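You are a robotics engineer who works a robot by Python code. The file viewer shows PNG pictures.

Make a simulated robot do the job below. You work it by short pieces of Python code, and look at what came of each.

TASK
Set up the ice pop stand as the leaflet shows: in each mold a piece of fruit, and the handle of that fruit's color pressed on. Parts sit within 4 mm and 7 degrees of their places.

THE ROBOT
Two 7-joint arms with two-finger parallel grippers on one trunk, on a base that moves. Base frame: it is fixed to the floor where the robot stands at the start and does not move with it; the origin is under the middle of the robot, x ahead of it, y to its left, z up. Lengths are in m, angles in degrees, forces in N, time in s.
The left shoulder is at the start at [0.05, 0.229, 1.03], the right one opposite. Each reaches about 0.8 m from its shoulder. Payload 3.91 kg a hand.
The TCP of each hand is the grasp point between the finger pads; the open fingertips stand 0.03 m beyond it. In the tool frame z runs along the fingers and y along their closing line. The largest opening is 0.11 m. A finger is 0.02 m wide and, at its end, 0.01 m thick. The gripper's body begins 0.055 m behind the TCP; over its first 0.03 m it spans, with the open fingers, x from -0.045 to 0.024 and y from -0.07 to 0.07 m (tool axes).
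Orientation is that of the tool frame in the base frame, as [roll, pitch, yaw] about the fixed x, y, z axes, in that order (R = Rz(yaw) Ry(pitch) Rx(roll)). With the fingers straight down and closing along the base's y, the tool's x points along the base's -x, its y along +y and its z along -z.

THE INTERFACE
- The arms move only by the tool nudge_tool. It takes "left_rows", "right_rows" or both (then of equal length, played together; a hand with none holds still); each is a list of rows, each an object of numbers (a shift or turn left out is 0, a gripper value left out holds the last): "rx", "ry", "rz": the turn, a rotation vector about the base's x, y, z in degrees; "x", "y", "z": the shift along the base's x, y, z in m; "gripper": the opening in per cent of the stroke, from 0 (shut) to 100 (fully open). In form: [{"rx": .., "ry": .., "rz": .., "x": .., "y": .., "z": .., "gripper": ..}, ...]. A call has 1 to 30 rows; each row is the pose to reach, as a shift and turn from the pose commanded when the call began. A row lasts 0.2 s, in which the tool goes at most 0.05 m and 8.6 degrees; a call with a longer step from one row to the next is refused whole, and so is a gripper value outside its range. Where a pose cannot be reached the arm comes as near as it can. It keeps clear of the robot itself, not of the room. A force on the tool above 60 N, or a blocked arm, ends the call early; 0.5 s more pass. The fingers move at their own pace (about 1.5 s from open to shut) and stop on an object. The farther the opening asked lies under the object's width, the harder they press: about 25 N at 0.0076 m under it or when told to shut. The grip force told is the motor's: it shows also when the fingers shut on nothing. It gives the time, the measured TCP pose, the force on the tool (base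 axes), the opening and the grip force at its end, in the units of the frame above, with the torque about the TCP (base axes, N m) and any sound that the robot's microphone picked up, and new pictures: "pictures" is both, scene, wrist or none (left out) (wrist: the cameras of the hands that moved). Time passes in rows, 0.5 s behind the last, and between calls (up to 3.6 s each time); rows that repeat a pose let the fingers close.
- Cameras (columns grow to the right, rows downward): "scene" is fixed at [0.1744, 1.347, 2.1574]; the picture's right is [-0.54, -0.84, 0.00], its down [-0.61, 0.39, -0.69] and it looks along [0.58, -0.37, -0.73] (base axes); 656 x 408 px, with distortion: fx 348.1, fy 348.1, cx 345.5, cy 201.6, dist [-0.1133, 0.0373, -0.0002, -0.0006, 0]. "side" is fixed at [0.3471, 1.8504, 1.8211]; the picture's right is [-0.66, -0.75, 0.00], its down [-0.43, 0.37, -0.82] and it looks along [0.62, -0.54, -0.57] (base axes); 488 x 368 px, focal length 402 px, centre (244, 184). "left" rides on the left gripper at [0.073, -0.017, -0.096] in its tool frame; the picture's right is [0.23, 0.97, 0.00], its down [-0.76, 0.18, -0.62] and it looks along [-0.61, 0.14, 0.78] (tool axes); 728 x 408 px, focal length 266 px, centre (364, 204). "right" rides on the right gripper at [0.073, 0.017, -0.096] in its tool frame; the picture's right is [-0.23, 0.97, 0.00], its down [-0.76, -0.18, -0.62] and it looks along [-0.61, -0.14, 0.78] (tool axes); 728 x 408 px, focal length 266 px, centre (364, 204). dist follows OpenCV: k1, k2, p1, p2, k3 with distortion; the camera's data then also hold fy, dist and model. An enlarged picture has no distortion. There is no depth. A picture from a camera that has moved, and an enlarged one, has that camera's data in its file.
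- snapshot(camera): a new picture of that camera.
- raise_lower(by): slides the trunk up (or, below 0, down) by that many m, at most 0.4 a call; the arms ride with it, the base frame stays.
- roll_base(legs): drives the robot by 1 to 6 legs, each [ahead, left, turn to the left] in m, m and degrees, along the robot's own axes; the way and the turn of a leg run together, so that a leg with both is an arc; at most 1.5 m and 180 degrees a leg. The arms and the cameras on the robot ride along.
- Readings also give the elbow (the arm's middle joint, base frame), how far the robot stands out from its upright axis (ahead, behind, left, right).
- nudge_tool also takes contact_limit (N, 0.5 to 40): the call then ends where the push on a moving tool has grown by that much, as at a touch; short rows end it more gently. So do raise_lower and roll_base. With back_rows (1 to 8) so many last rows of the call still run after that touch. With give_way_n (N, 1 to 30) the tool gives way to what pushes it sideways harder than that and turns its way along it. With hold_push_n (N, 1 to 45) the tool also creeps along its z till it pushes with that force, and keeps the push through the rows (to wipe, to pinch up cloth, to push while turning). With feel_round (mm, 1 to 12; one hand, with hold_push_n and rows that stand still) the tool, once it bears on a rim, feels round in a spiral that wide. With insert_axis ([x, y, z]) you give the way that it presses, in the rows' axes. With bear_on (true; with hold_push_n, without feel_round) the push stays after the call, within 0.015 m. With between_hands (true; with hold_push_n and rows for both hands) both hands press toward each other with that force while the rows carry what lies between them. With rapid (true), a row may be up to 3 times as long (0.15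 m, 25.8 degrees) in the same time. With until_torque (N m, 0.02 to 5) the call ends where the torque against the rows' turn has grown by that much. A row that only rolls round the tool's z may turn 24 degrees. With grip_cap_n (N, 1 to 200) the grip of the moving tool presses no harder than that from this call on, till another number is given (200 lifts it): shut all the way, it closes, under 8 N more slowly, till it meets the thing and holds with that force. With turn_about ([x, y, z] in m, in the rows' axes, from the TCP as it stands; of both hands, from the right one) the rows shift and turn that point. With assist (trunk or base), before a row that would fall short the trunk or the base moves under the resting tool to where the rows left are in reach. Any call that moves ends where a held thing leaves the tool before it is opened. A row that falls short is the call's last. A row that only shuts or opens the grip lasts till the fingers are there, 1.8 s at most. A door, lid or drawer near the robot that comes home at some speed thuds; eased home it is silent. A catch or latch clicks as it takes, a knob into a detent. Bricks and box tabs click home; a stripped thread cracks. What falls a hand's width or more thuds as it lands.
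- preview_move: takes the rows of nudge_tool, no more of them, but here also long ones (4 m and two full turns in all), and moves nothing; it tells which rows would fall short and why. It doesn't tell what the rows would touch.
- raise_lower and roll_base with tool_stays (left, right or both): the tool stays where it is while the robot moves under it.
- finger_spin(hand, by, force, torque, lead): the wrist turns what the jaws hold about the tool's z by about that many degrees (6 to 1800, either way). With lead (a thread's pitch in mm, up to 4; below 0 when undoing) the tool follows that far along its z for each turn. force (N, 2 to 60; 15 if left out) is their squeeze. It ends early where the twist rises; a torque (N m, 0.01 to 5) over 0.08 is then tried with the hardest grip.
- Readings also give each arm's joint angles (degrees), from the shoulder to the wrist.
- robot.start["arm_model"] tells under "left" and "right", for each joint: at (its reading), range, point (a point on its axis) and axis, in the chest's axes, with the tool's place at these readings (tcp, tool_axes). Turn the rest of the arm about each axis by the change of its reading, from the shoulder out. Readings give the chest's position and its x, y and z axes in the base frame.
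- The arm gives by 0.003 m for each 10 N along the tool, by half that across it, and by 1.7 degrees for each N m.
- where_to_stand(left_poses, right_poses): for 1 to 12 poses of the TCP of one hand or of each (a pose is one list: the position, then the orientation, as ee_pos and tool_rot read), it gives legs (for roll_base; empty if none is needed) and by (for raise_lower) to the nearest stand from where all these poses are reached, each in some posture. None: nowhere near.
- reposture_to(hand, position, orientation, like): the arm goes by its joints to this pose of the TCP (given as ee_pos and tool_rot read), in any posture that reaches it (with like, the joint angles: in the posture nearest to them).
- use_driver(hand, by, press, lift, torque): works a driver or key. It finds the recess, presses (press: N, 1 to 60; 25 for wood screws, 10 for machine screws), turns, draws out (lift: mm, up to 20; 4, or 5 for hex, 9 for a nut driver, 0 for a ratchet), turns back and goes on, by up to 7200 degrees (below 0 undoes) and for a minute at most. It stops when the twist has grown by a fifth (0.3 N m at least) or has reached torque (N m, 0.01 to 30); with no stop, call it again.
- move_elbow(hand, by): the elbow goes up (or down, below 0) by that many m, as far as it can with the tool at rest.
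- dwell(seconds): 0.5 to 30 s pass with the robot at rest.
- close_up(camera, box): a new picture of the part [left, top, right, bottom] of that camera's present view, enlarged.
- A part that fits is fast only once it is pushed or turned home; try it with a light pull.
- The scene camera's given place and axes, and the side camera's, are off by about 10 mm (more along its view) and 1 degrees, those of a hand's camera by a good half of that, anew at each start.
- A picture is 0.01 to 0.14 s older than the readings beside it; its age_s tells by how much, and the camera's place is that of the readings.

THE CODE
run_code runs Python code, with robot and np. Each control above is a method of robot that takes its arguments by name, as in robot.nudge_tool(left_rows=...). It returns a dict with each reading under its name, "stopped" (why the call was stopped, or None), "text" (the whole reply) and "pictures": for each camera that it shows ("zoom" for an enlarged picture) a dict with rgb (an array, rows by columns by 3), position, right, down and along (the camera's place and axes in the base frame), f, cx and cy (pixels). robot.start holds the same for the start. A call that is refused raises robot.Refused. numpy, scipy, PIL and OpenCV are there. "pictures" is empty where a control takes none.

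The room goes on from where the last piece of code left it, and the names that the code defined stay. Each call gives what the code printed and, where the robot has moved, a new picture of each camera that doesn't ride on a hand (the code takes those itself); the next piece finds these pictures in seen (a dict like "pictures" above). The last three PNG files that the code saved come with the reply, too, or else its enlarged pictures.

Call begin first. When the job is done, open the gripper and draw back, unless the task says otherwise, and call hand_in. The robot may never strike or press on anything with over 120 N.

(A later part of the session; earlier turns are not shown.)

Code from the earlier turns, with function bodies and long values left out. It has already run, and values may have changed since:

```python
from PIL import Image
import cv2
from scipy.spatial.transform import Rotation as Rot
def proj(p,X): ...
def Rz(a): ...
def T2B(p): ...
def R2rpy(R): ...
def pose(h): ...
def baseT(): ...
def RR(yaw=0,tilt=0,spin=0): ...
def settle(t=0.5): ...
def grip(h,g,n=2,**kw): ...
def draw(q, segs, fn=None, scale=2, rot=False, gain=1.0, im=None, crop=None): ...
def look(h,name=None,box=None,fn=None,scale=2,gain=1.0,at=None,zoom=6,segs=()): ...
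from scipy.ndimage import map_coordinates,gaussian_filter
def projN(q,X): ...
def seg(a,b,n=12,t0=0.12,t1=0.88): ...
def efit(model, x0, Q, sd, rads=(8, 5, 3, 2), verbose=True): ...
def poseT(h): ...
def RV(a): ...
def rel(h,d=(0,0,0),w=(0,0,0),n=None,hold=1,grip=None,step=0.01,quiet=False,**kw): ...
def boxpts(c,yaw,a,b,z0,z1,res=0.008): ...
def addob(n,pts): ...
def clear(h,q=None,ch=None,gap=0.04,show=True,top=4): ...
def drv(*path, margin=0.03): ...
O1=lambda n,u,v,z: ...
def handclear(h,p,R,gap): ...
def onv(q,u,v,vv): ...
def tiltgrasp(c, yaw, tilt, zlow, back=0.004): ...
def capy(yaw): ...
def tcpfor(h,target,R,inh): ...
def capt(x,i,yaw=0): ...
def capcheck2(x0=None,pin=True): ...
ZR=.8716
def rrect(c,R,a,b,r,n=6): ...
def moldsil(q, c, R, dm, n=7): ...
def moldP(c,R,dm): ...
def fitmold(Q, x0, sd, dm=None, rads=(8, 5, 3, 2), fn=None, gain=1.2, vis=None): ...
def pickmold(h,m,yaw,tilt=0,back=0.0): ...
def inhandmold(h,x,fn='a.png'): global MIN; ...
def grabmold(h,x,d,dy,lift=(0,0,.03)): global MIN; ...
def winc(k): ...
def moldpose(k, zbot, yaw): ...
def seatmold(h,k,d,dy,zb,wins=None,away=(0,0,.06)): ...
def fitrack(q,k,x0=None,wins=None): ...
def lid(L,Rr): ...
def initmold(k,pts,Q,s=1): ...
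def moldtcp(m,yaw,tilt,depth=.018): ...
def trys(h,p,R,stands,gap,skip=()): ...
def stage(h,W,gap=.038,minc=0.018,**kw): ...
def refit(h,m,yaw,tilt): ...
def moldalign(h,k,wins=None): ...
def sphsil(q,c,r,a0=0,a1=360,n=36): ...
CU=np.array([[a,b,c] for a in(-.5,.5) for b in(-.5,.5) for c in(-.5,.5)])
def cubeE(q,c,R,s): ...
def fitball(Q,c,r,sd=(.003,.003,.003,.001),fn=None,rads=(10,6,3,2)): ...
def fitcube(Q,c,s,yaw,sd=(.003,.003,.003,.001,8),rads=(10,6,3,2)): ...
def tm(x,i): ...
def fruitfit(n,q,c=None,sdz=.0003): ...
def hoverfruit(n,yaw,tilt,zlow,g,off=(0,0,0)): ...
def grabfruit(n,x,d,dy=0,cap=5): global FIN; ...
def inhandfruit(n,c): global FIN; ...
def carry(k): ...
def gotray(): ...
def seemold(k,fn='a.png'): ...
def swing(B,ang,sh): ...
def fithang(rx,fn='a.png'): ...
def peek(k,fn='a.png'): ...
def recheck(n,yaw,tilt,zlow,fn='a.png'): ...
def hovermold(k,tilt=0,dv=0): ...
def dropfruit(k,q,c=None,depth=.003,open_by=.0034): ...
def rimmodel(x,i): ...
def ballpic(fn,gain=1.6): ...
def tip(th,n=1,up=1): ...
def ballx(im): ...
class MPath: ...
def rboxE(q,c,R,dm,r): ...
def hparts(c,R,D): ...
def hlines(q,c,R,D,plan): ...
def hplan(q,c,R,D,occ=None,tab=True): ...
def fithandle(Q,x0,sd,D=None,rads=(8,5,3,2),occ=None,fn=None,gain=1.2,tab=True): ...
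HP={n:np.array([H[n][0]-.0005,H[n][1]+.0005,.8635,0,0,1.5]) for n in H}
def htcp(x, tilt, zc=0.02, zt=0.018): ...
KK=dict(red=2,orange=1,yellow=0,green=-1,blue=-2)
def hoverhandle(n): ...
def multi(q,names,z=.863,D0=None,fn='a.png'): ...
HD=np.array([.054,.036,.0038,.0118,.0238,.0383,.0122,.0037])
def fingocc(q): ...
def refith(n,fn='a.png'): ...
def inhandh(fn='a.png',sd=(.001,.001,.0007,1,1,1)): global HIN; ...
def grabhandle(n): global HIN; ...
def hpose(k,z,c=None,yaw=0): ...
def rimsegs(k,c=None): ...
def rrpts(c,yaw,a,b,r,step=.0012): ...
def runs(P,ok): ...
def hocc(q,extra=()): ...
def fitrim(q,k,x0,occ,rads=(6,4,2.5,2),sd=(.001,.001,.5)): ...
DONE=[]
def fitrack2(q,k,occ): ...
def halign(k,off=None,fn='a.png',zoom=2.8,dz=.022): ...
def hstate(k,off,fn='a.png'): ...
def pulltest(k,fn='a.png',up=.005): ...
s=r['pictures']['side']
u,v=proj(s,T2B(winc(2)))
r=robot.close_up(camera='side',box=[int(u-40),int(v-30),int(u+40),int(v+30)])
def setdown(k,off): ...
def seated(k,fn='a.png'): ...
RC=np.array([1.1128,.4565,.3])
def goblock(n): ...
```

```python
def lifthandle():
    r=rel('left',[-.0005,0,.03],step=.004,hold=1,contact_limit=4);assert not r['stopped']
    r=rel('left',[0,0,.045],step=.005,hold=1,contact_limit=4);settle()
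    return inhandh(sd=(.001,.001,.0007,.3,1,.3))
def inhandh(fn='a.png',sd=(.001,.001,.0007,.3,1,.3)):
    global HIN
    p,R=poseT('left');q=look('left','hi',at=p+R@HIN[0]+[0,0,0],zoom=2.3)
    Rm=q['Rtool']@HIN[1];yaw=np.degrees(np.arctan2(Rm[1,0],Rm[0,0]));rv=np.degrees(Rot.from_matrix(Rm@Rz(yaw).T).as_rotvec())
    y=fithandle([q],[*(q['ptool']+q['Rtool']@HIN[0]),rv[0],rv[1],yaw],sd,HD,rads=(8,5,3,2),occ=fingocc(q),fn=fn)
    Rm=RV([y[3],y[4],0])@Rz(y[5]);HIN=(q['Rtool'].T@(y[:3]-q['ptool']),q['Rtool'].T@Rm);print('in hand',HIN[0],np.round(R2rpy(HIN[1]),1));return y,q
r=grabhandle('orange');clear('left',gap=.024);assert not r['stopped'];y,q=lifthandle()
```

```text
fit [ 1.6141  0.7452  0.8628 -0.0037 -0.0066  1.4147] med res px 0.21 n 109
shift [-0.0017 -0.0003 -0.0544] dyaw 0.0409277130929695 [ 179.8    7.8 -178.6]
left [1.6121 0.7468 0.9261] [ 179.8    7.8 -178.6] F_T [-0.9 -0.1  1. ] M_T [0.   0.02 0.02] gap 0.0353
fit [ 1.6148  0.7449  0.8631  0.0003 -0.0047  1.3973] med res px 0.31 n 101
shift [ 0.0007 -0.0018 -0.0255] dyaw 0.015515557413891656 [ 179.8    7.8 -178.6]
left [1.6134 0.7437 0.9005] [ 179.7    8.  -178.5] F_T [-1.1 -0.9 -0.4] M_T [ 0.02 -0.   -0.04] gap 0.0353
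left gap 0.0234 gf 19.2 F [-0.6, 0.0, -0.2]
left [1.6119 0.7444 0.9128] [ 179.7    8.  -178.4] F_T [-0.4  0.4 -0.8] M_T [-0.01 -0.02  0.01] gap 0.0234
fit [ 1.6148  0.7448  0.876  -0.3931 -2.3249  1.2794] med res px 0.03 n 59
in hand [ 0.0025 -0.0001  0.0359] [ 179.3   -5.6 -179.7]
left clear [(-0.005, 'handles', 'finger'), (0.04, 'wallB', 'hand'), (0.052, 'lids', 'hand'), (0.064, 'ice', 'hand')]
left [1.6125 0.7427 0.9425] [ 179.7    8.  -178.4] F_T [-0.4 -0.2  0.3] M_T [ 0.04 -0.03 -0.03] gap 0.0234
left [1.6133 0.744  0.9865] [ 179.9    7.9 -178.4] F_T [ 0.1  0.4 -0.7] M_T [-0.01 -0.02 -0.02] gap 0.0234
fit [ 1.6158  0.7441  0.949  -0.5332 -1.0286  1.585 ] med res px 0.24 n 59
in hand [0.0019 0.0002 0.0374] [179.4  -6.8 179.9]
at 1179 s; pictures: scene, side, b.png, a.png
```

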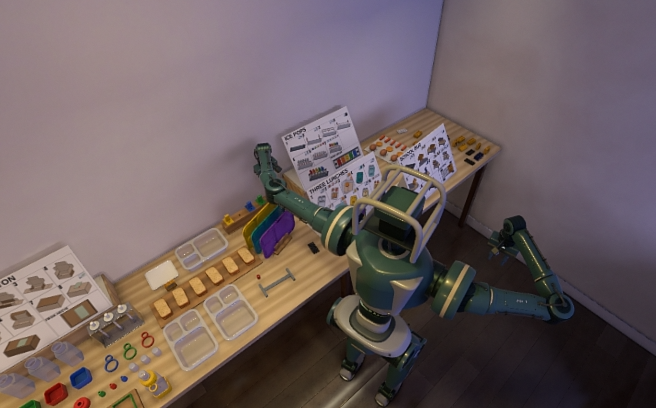

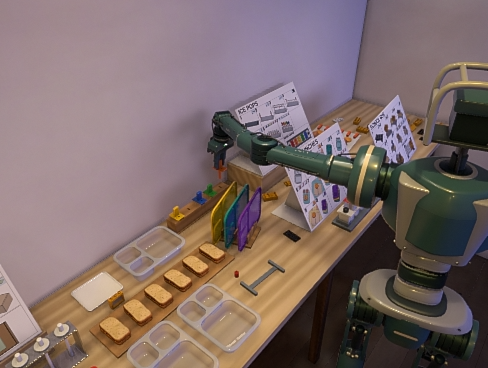

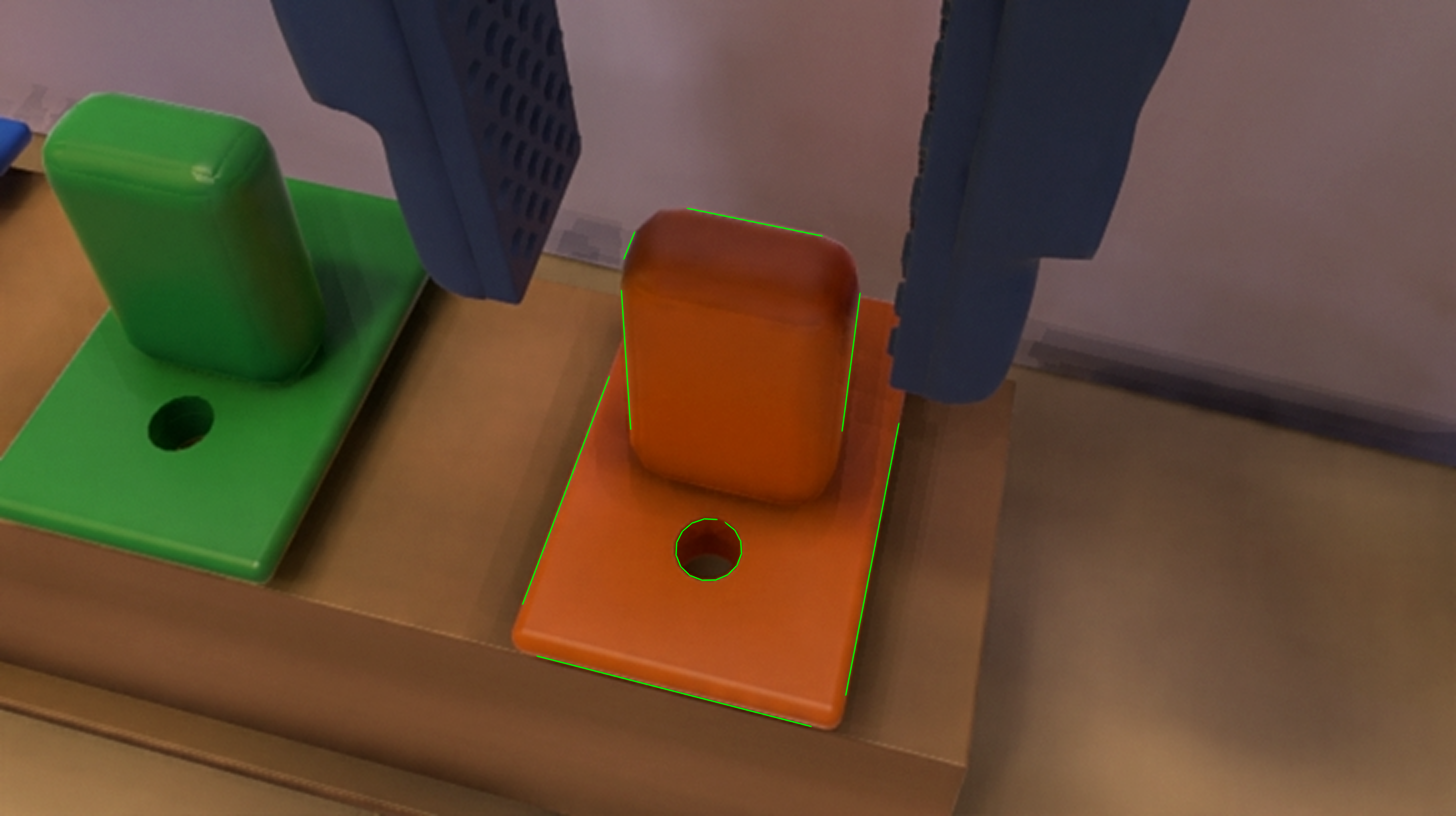

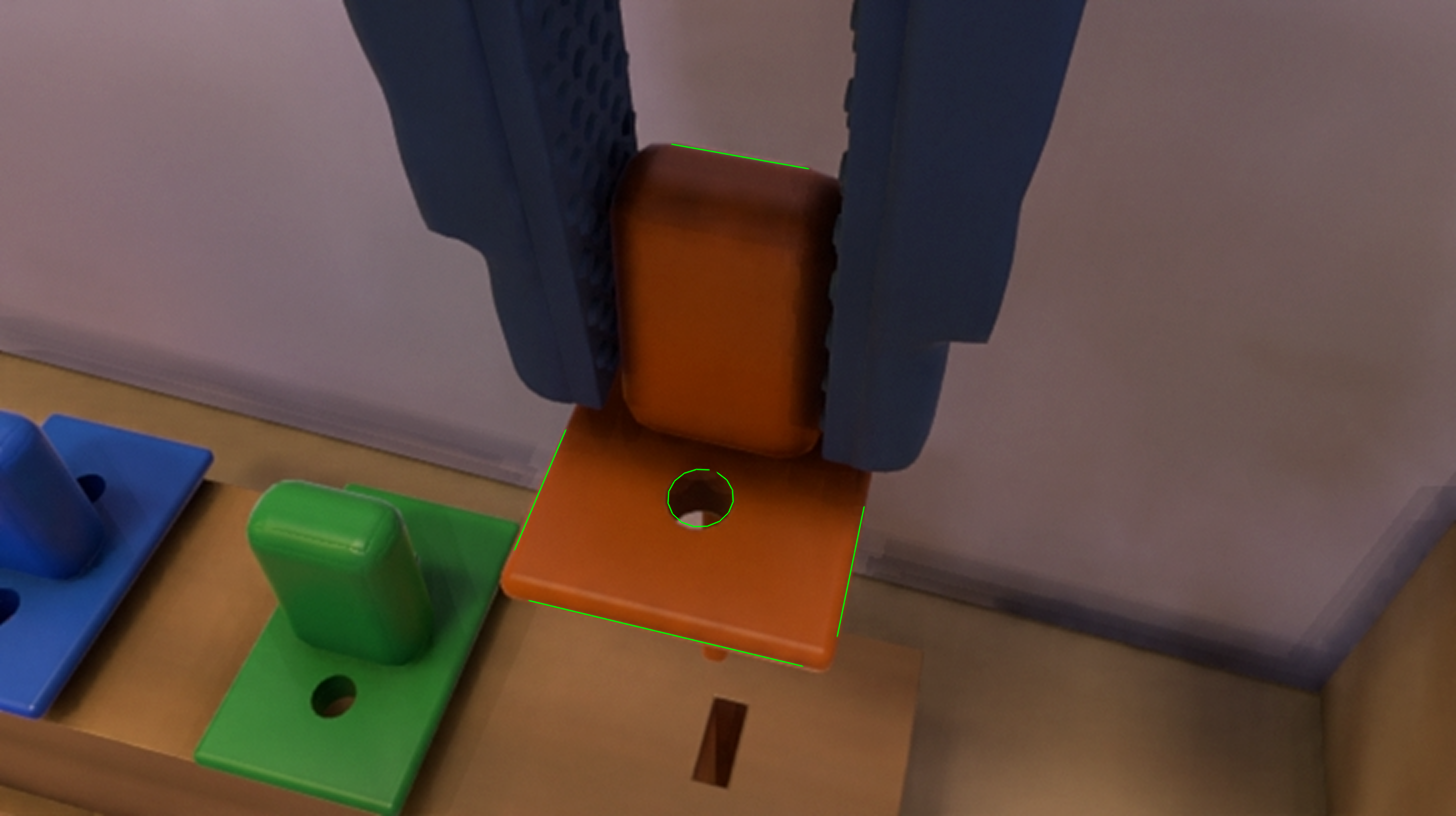

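```python
TIP=np.array([-.0063,-.0006,-.0536])
def tipcheck(q):
    c=q['ptool']+q['Rtool']@HIN[0];Rm=q['Rtool']@HIN[1];print('tip px',(np.array([728,408])-proj(q,c+Rm@TIP))*2)
tipcheck(q)
def carryh(n):
    k=KK[n];R=pose('left')[1];p,_=poseT('left');v=max(p[1],.82)
    stage('left',[((1.585,p[1]+(v-p[1])*.3,1.105),RR(1,10)),((1.45,v,1.105),RR(1,10))],gap=.024)
    addob('handles',np.vstack([boxpts((1.611,.87),1.5,.056,.32,.803,.864)]+[boxpts(HP[j][:2],1.5,.012,.024,.864,.901,.004) for j in HP if KK[j] not in DONE+[k]]))
    drv((0.466,baseT()[0][1],-77),(0.466,winc(k)[1]+.15,-77))
    p,R=hpose(k,.975,winc(k)[:2],RC[2]);stage('left',[(p+[0,0,.065],R),(p,R)],gap=.024,hold=2);settle()
carryh('orange');off,w,c,yaw=halign(1,fn='a.png')
```

```text
tip px [722.3163 658.1258]
left clear [(0.073, 'wallB', 'hand'), (0.091, 'ice', 'hand'), (0.136, 'lids', 'finger'), (0.175, 'handles', 'finger')]
   q [77.6, 100.9, -57.4, 56.3, 75.0, -99.6, 31.3] z 1.1839
left clear [(0.105, 'lids', 'finger'), (0.136, 'lunch', 'hand'), (0.198, 'ice', 'hand'), (0.204, 'wallB', 'hand')]
   q [83.1, 128.3, -68.7, 98.3, 89.1, -98.7, 48.0] z 1.1834
drive worst (0.091, 'lunch', 'finger', 'left')
baseT (array([0.4627, 0.7888]), -77.10000000000001) stands [0.428, 0.295, 0.707, 0.576] chest z 1.1833
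baseT (array([0.4665, 0.6542]), -76.80000000000001) stands [0.429, 0.295, 0.707, 0.576] chest z 1.1825
left T [1.1068 0.5027 1.076 ] rpyT [ 179.5    6.8 -180. ] F [-0.2, 0.0, -0.6] gap 0.0234 gf 19.0 q [76.3, 104.1, -64.8, 100.3, 88.7, -99.7, 73.1] elbT [0.989  0.7828 1.2068]
   err mm 3.6 deg 0.2
left clear [(0.141, 'stand', 'finger'), (0.179, 'lunch', 'finger'), (0.232, 'bus', 'hand'), (0.353, 'lids', 'hand')]
   q [76.3, 104.1, -64.8, 100.3, 88.7, -99.7, 73.1] z 1.1825
left clear [(0.079, 'stand', 'finger'), (0.145, 'lunch', 'finger'), (0.216, 'bus', 'hand'), (0.326, 'lids', 'hand')]
   q [72.6, 105.0, -73.0, 101.3, 87.4, -88.2, 74.4] z 1.1806
fit [1.1124 0.4563 0.3796 0.    ] med res px 0.31 n 55
fit [ 1.1115  0.501  -0.0255] med res px 0.42 n 84
rim-window mm [-0.6829 -1.3655 -0.4051] need mm [-3.0539 -1.3222] dyaw -0.54 plate z 0.9767 axis [-0.192  -0.0635]
at 1193 s; pictures: scene, side, a.png
```

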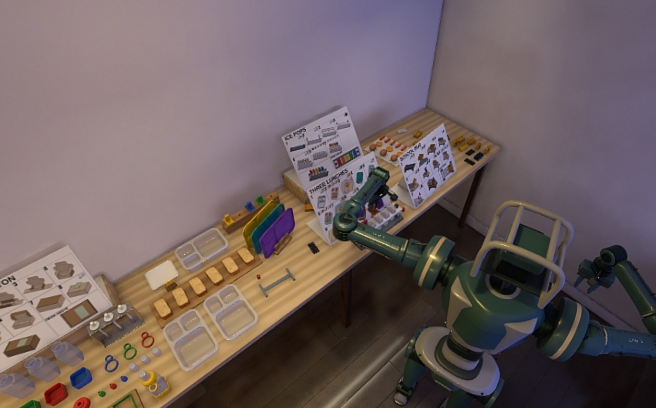

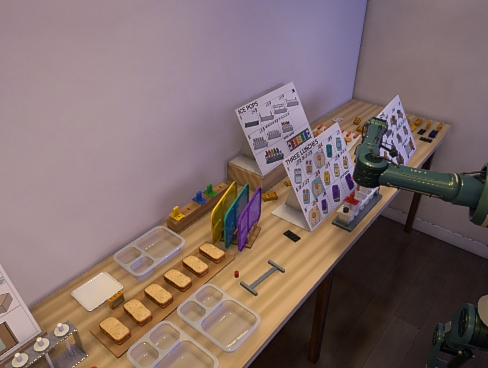

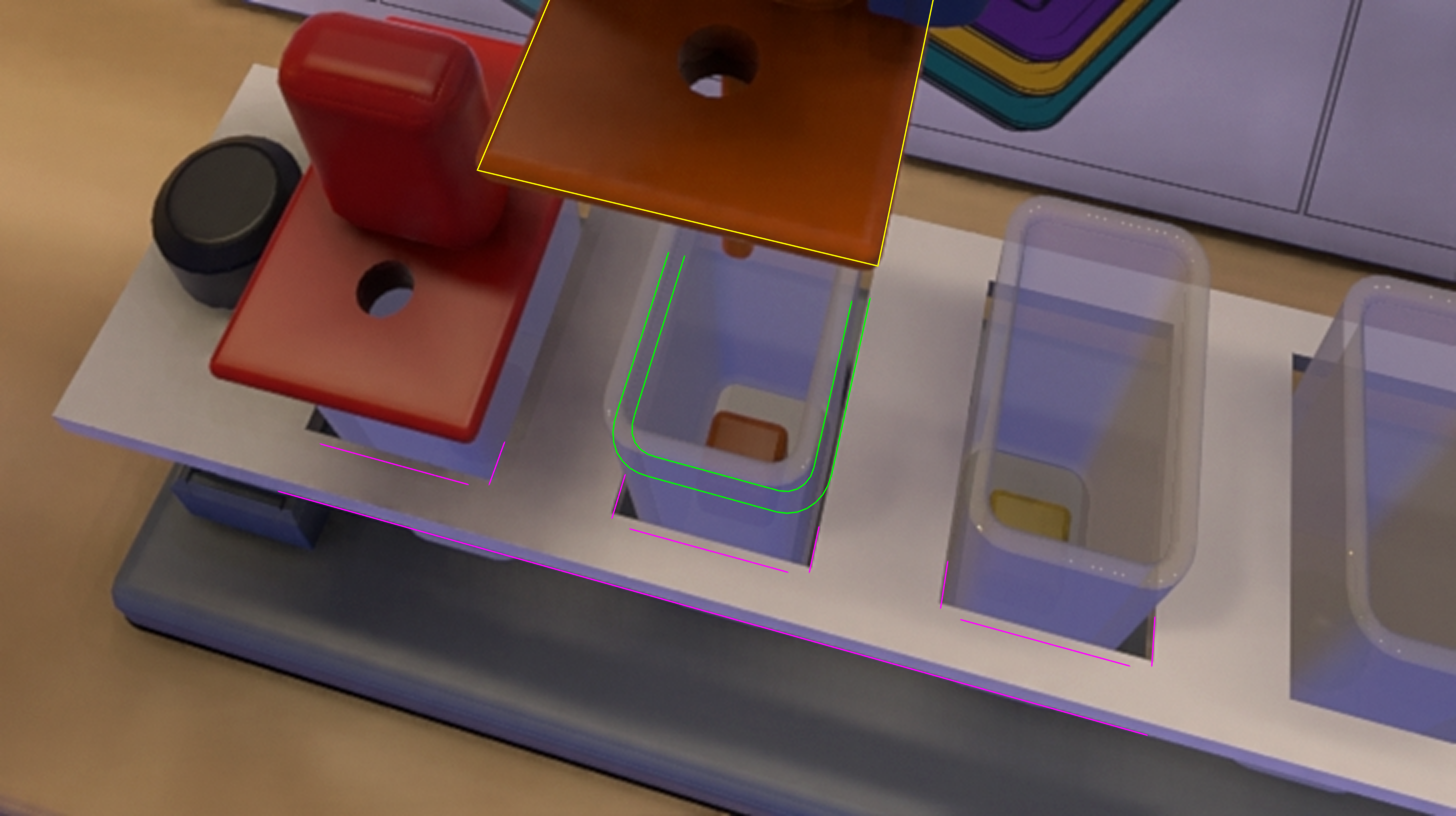

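```python
TIP=np.array([-.0063,.0001,-.0536])
def escore(q,S):
    if 'sm' not in q: q['sm']=np.stack([gaussian_filter(q['rgb'][...,k].astype(float),0.8) for k in range(3)])
    U=[];N=[]
    for s in S:
        uv=projN(q,s);t=np.gradient(uv,axis=0);t/=np.linalg.norm(t,axis=1,keepdims=True)+1e-9;U.append(uv);N.append(np.c_[-t[:,1],t[:,0]])
    U=np.vstack(U)-.5;N=np.vstack(N);g=0
    for k in range(3):
        a=U+N;b=U-N;g=g+(map_coordinates(q['sm'][k],[a[:,1],a[:,0]],order=1,mode='nearest')-map_coordinates(q['sm'][k],[b[:,1],b[:,0]],order=1,mode='nearest'))**2
    return np.mean(np.minimum(np.sqrt(g),escore.cap)**.5)
escore.cap=30
def gridxy(q,mm,x0,r,st):
    best=[]
    for a in np.arange(-r,r+1e-9,st):
        for b in np.arange(-r,r+1e-9,st):
            x=np.array(x0,float);x[0]+=a;x[1]+=b;best.append((escore(q,mm(x,0)),a,b))
    s,a,b=max(best);x=np.array(x0,float);x[0]+=a;x[1]+=b;return x
RTH=.0043
def fitrack2(q,k,occ):
    def rm(x,i):
        c=np.array([x[0],x[1],ZR+x[3]]);R=Rz(x[2]);W=lambda a,b,z=0:c+R@np.array([a,b,z]);v=k*.046
        o=[seg(W(-.0295,max(v-.06,-.138),z),W(-.0295,min(v+.06,.138),z),n,0,1) for z,n in((0,30),(-RTH,12))]
        for j in range(max(k-1,-2),min(k+1,2)+1):
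            o.append(seg(W(-.02245,j*.046-.014),W(-.02245,j*.046+.014),10,.1,.9))
            for s in(-1,1): o.append(seg(W(-.0218,j*.046+s*.014),W(-.016,j*.046+s*.014),5,0,1))
        if abs(k)==2: o.append(seg(W(-.0295,np.sign(k)*.1420),W(-.005,np.sign(k)*.1420),12,.05,.95))
        return o
    x0=np.r_[RC,0];S=rm(x0,0);keep=[not any(h.contains_points(projN(q,s)).any() for h in occ) for s in S]
    mm=lambda x,i:[s for s,kk in zip(rm(x,i),keep) if kk]
    escore.cap=60;x0=gridxy(q,mm,x0,.003,.0004)
    x=efit(mm,x0,[q],[.002,.002,.2,.0004],rads=(3,2,1.5));return np.r_[x[:2]+Rz(x[2])[:2,:2]@[0,k*.046],x[2]],x[3],mm(x,0)
def fitrim(q,k,x0,occ,r=.0016,sd=(.0005,.0005,.5)):
    def P(x): return rrpts([x[0],x[1],.9000],x[2],.0459,.028,.0055),rrpts([x[0],x[1],.9002],x[2],.0413,.0234,.0035)
    I=[]
    for pts in P(x0):
        u=projN(q,pts);ok=np.ones(len(u),bool)
        for h in occ: ok&=~h.contains_points(u)
        I.append(runs(pts,ok))
    mm=lambda x,i:[pts[r] for pts,rs in zip(P(x),I) for r in rs]
    escore.cap=12;x0=gridxy(q,mm,x0,r,.0002)
    x=efit(mm,x0,[q],sd,(2,1.5));return x,mm(x,0)
off,w,c,yaw=halign(1,fn='a.png')
```

```text
fit [ 1.1138  0.4563  0.3563 -0.0001] med res px 0.27 n 97
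fit [1.114  0.5033 0.2445] med res px 0.25 n 122
rim-window mm [ 0.5576  0.9432 -0.1119] need mm [-0.4711  0.9847] dyaw -0.27 plate z 0.9769 axis [-0.192  -0.0635]
at 1193 s; pictures: a.png
```

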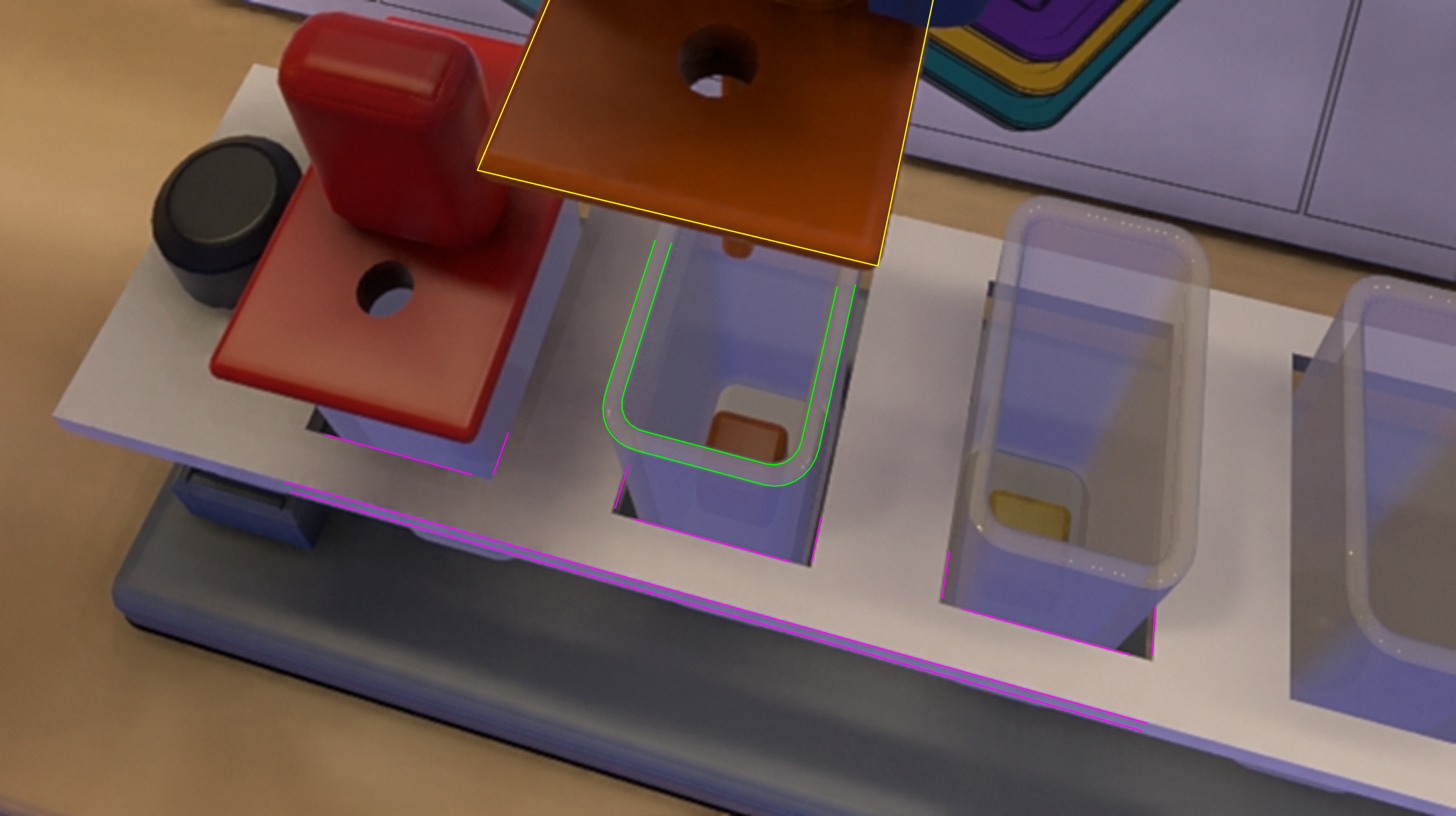

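```python
def lowerh(k,off,w,c,yaw):
    d=(w+off)[:2]-c[:2];assert np.abs(d).max()<.004
    rel('left',[*d,0],[0,0,float(np.clip(w[2]+off[2]-yaw,-1.5,1.5))],quiet=True);r=rel('left',[0,0,.926-c[2]],step=.005,hold=2,contact_limit=2.5);assert not r['stopped'];settle()
    off2,w,c,yaw=halign(k,off,fn='b.png');assert np.abs(off2-off)[:2].max()<.001
    off=(off+off2)/2;d=(w+off)[:2]-c[:2];assert np.abs(d).max()<.003
    rel('left',[*d,0],quiet=True);r=rel('left',[0,0,.910-c[2]],step=.002,hold=2,contact_limit=2.5);settle()
    d,z=hstate(k,off,None);assert np.abs(d).max()<.0025
    rel('left',[*d,0],quiet=True);r=rel('left',[0,0,.898-z],step=.001,hold=1,contact_limit=3);settle()
    d,z=hstate(k,off,'a.png');return off,d,z
off,d,z=lowerh(1,off,w,c,yaw)
```

```text
left [1.1097 0.503  0.9619] [179.3   7.  179.9] F_T [ 0.3  0.  -0.1] M_T [-0.01 -0.01  0.02] gap 0.0234
fit [ 1.1122  0.4563  0.4536 -0.0013] med res px 0.29 n 84
fit [1.1123 0.5032 0.008 ] med res px 0.21 n 48
rim-window mm [ 0.4865  0.9141 -0.4457] need mm [-0.7063 -0.5737] dyaw -0.14 plate z 0.9262 axis [-0.1205 -0.1661]
left [1.1105 0.5017 0.9474] [179.1   7.  180. ] F_T [0.6 1.1 0. ] M_T [-0.02 -0.01  0.01] gap 0.0234
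fit [ 1.1126  0.4551  0.3539 -0.0003] med res px 0.26 n 75
need mm [-0.5247 -0.2816] plate z 0.9103 F [ 0.2 -0.   0. ] M [ 0.    0.   -0.03]
STOPPED: stopped in row 11 (left hand): the force on the tool changed by as much as was asked; the commanded pose now lies on the row's line, as far along as the tool got
left [1.1105 0.5025 0.9394] [179.4   7.5 179.9] F_T [ 0.6  0.5 -0.2] M_T [-0.03 -0.11  0.01] gap 0.0234
fit [ 1.1117  0.4571  0.1503 -0.0005] med res px 0.30 n 67
need mm [-0.039  -0.0972] plate z 0.9034 F [1.  0.  0.2] M [-0.015 -0.089  0.   ]
at 1204 s; pictures: scene, side, b.png, a.png
```

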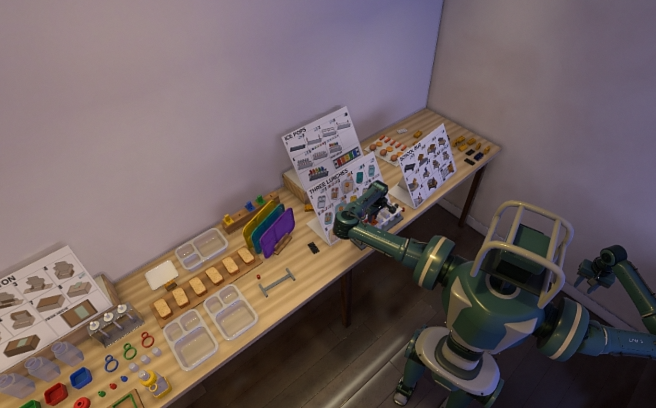

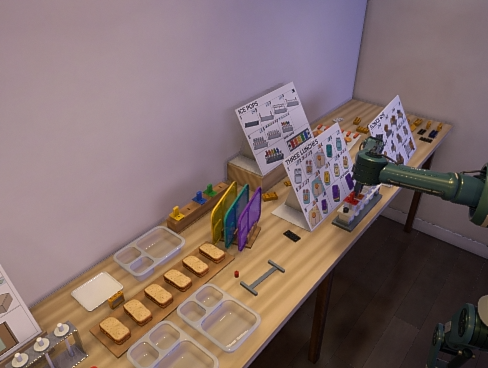

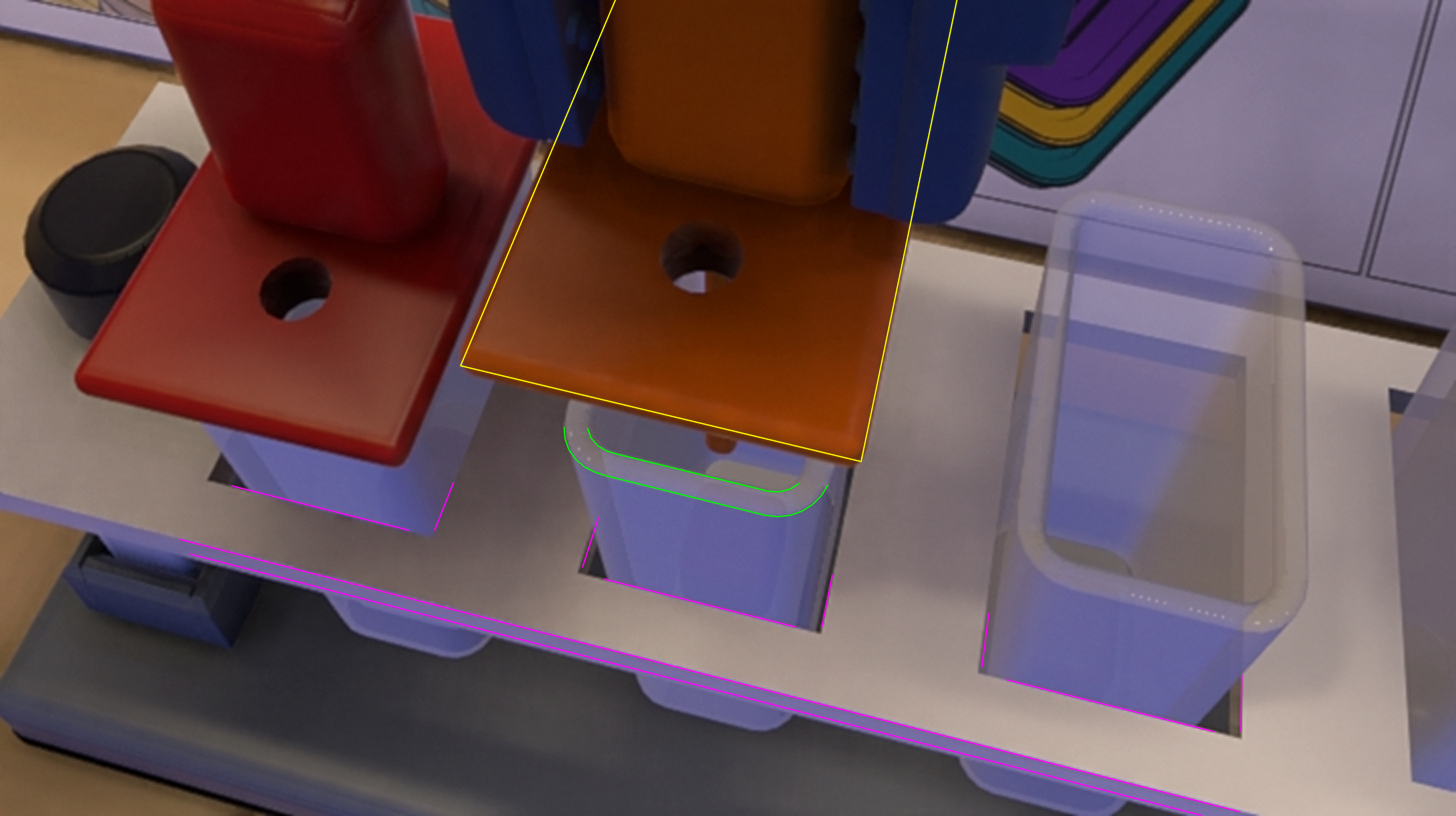

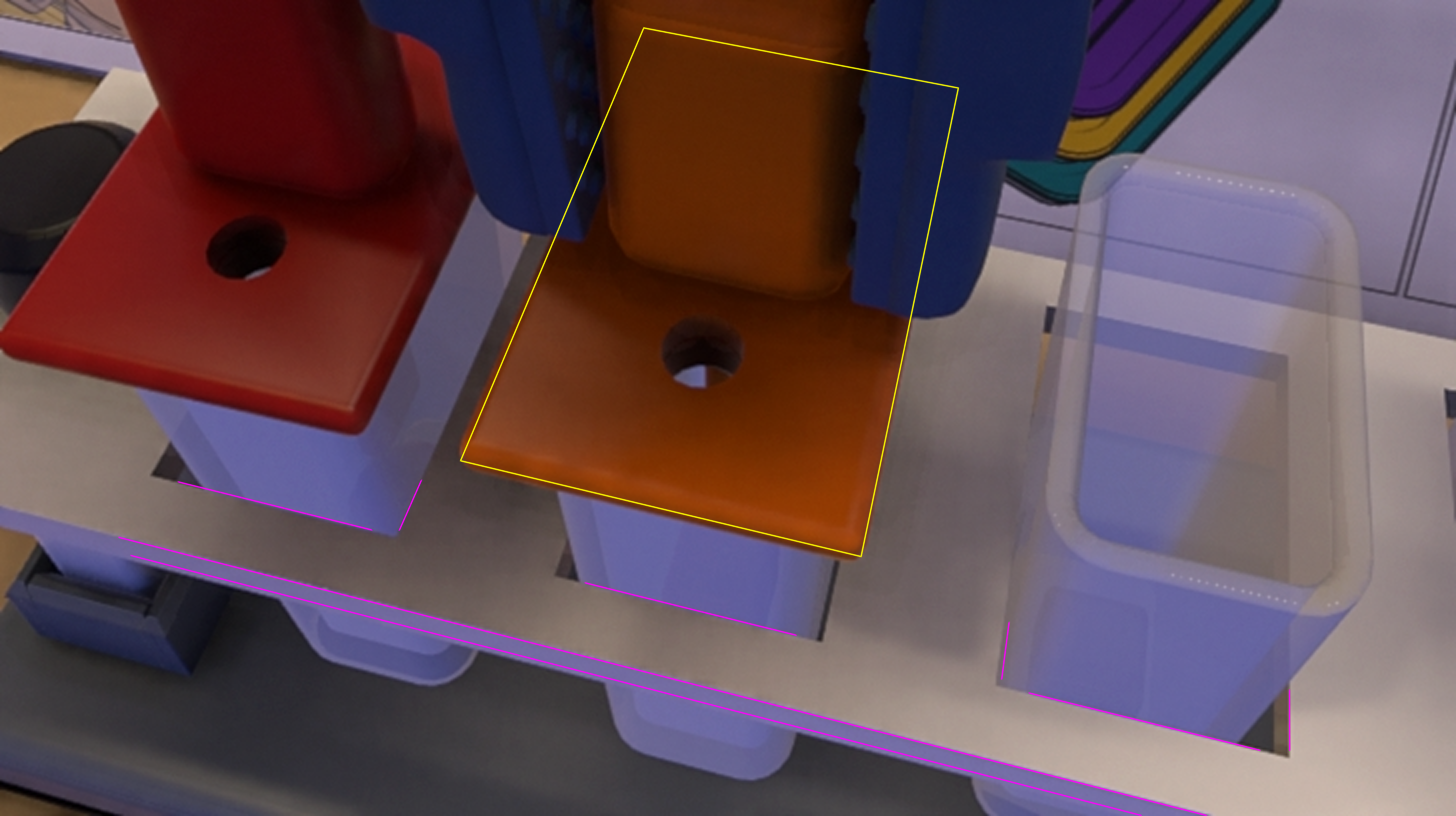

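```python
qa,qb=pulltest(1,'b.png',up=.004)
r=rel('left',[0,0,-.008],step=.0008,hold=1,contact_limit=3);settle();d,z=hstate(1,off,None)
r=rel('left',[0,0,-.010],step=.0006,hold=2,contact_limit=18);settle();d,z=hstate(1,off,None)
qa,qb=pulltest(1,'a.png',up=.005)
```

```text
left [1.11   0.502  0.9449] [179.2   7.1 179.9] F_T [-0.4 -0.2 -0.1] M_T [-0.01  0.02 -0.01] gap 0.0234
STOPPED: stopped in row 7 (left hand): the force on the tool changed by as much as was asked; the commanded pose now lies on the row's line, as far along as the tool got
left [1.11   0.503  0.9404] [179.2   7.2 179.9] F_T [-0.5  0.1  1.2] M_T [-0.01 -0.03 -0.01] gap 0.0234
fit [ 1.1119  0.4574  0.2026 -0.0002] med res px 0.30 n 67
need mm [-0.0339  0.0327] plate z 0.9035 F [-0.5  0.6  0.8] M [-0.033 -0.015  0.01 ]
STOPPED: stopped in row 18 (left hand): the force on the tool changed by as much as was asked; the commanded pose now lies on the row's line, as far along as the tool got
left [1.1102 0.5036 0.941 ] [179.2   7.3 180. ] F_T [-1.3  0.   4.5] M_T [0.02 0.07 0.02] gap 0.0234
fit [ 1.1117  0.4574  0.1045 -0.0003] med res px 0.26 n 68
need mm [-0.4456  0.2895] plate z 0.9032 F [-0.5  1.   4.8] M [0.026 0.036 0.04 ]
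left [1.1108 0.5025 0.9441] [179.3   7.3 179.9] F_T [ 0.3 -0.   0.4] M_T [-0.   -0.02  0.  ] gap 0.0234
at 1216 s; pictures: scene, side, b.png, a.png
```

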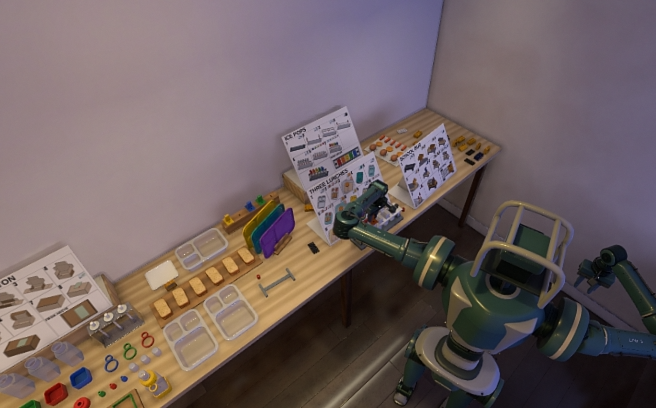

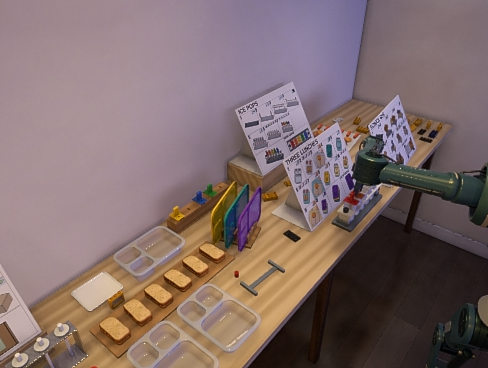

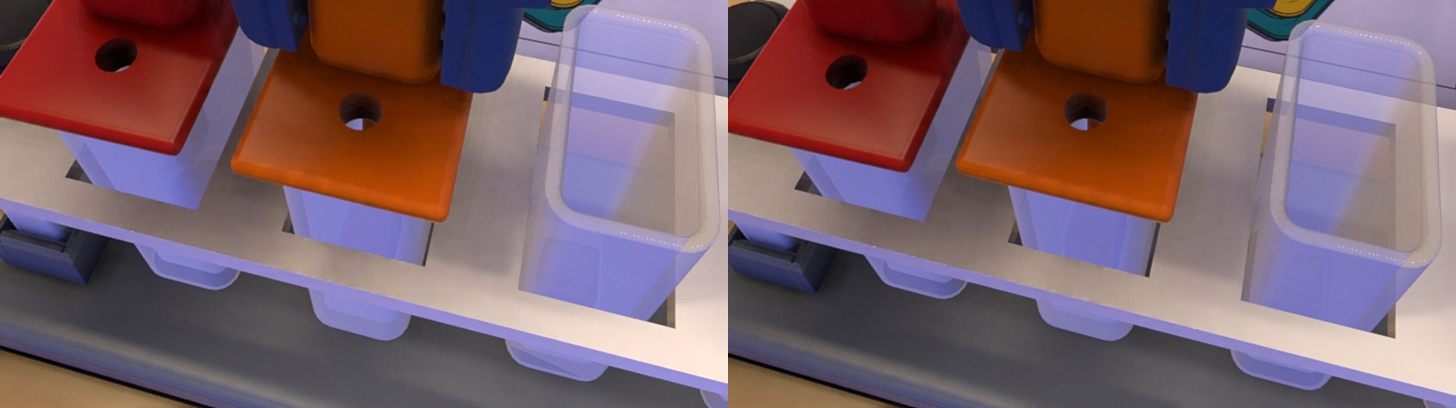

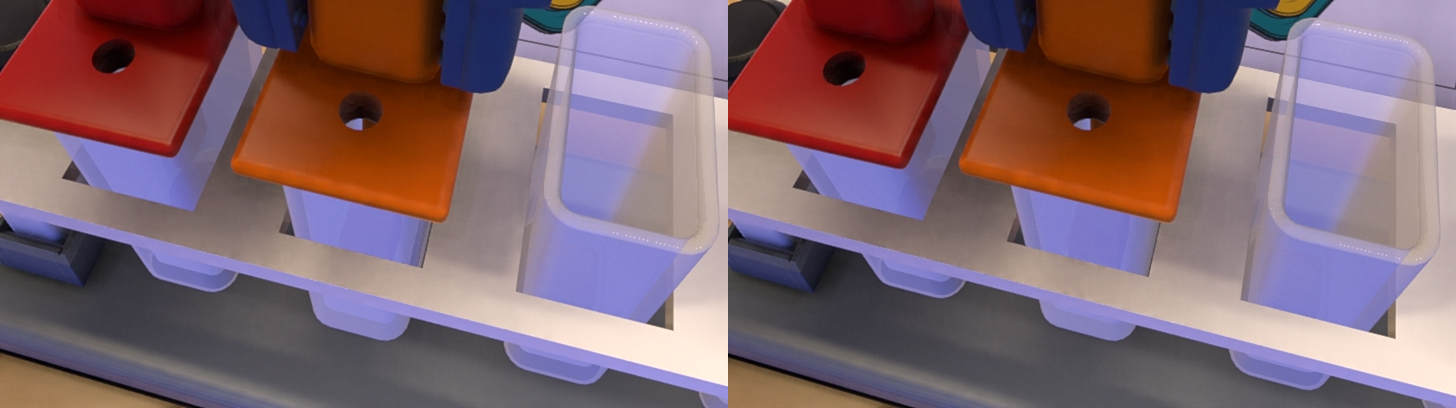

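```python
setdown(1,np.array([0,.0003,0]));seated(1,'b.png');DONE.append(1)
goblock('yellow');hoverhandle('yellow');x,d,dy=refith('yellow')
```

```text
fit [1.1118 0.4567 0.0718 0.    ] med res px 0.25 n 75
need mm [-1.3231 -0.2073] plate z 0.9066 F [-0.2  0.5 -0.5] M [ 0.018 -0.013  0.01 ]
STOPPED: stopped in row 10 (left hand): the force on the tool changed by as much as was asked; the commanded pose now lies on the row's line, as far along as the tool got
left [1.1105 0.502  0.9401] [179.2   7.4 179.9] F_T [-0.  -0.2  0.5] M_T [ 0.02 -0.02  0.  ] gap 0.0234
left gap 0.0333 gf 0.1 F [-0.7, 0.0, -0.4]
left [1.1102 0.5021 0.9888] [179.4   7.4 179.9] F_T [-0.4 -1.   0. ] M_T [ 0.02 -0.02  0.05] gap 0.0333
fit [ 1.1116  0.4569  0.1087 -0.0011] med res px 0.26 n 87
fit [ 1.1119  0.504   0.9029  0.1306 -0.0205  0.0205] med res px 0.20 n 106
handle - window mm [0.4 1.1] z 0.9029 tilt [ 0.1 -0. ] yaw -0.1
left clear [(0.128, 'stand', 'finger'), (0.168, 'lunch', 'finger'), (0.228, 'bus', 'hand'), (0.348, 'lids', 'hand')]
   q [70.8, 105.8, -63.3, 102.8, 87.3, -94.3, 74.7] z 1.1809
left clear [(0.17, 'lunch', 'finger'), (0.173, 'stand', 'finger'), (0.273, 'lids', 'finger'), (0.376, 'bus', 'hand')]
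   q [78.2, 127.9, -66.9, 102.6, 92.3, -95.7, 53.0] z 1.1842
drive worst (0.104, 'lids', 'finger', 'left')
baseT (array([0.4653, 1.0264]), -76.7) stands [0.428, 0.295, 0.685, 0.576] chest z 1.1837
baseT (array([0.7731, 1.0194]), -76.5) stands [0.428, 0.295, 0.685, 0.576] chest z 1.1834
 track left err 0.0 worst (0.024, 'handles', 'finger') end q [ 70.  99. -87.  53.  97. -70.  32.] elbow [1.3035 1.1264 1.1948] end [(0.024, 'handles', 'finger'), (0.05, 'wallB', 'hand'), (0.075, 'lbox', 'finger')]
left T [1.571  1.0038 1.0728] rpyT [-179.8   10.2  179.9] F [0.7, -0.3, -0.7] gap 0.0356 gf 0.0 q [72.3, 107.2, -66.0, 65.5, 85.9, -90.2, 35.4] elbT [1.2865 1.162  1.2125]
   err mm 3.3 deg 0.3
left clear [(0.084, 'wallB', 'hand'), (0.141, 'handles', 'finger'), (0.146, 'lids', 'finger'), (0.188, 'lbox', 'finger')]
   q [72.3, 107.2, -66.0, 65.5, 85.9, -90.2, 35.4] z 1.1834
left clear [(0.05, 'wallB', 'hand'), (0.075, 'handles', 'finger'), (0.123, 'lids', 'hand'), (0.126, 'lbox', 'finger')]
   q [70.9, 100.7, -75.6, 53.2, 90.3, -79.9, 31.2] z 1.1834
left T [1.6006 1.0033 0.95  ] rpyT [-179.9   10.1 -178.5] F [0.6, 0.8, -0.1] gap 0.0356 gf 0.0 q [68.3, 100.0, -86.7, 53.9, 98.5, -69.0, 31.9] elbT [1.3033 1.1267 1.1949]
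   err mm 6.4 deg 0.1
left clear [(0.019, 'handles', 'finger'), (0.052, 'wallB', 'hand'), (0.071, 'lbox', 'finger'), (0.075, 'lids', 'hand')]
   q [68.3, 100.0, -86.7, 53.9, 98.5, -69.0, 31.9] z 1.1834
fit [ 1.6078  1.0017  0.8626  0.002  -0.0004  1.4208] med res px 0.04 n 107
shift [ 0.0039 -0.0019 -0.0506] dyaw 0.05700130761613309 [-180.    10.2 -178.6]
at 1236 s; pictures: scene, side, b.png, a.png
```

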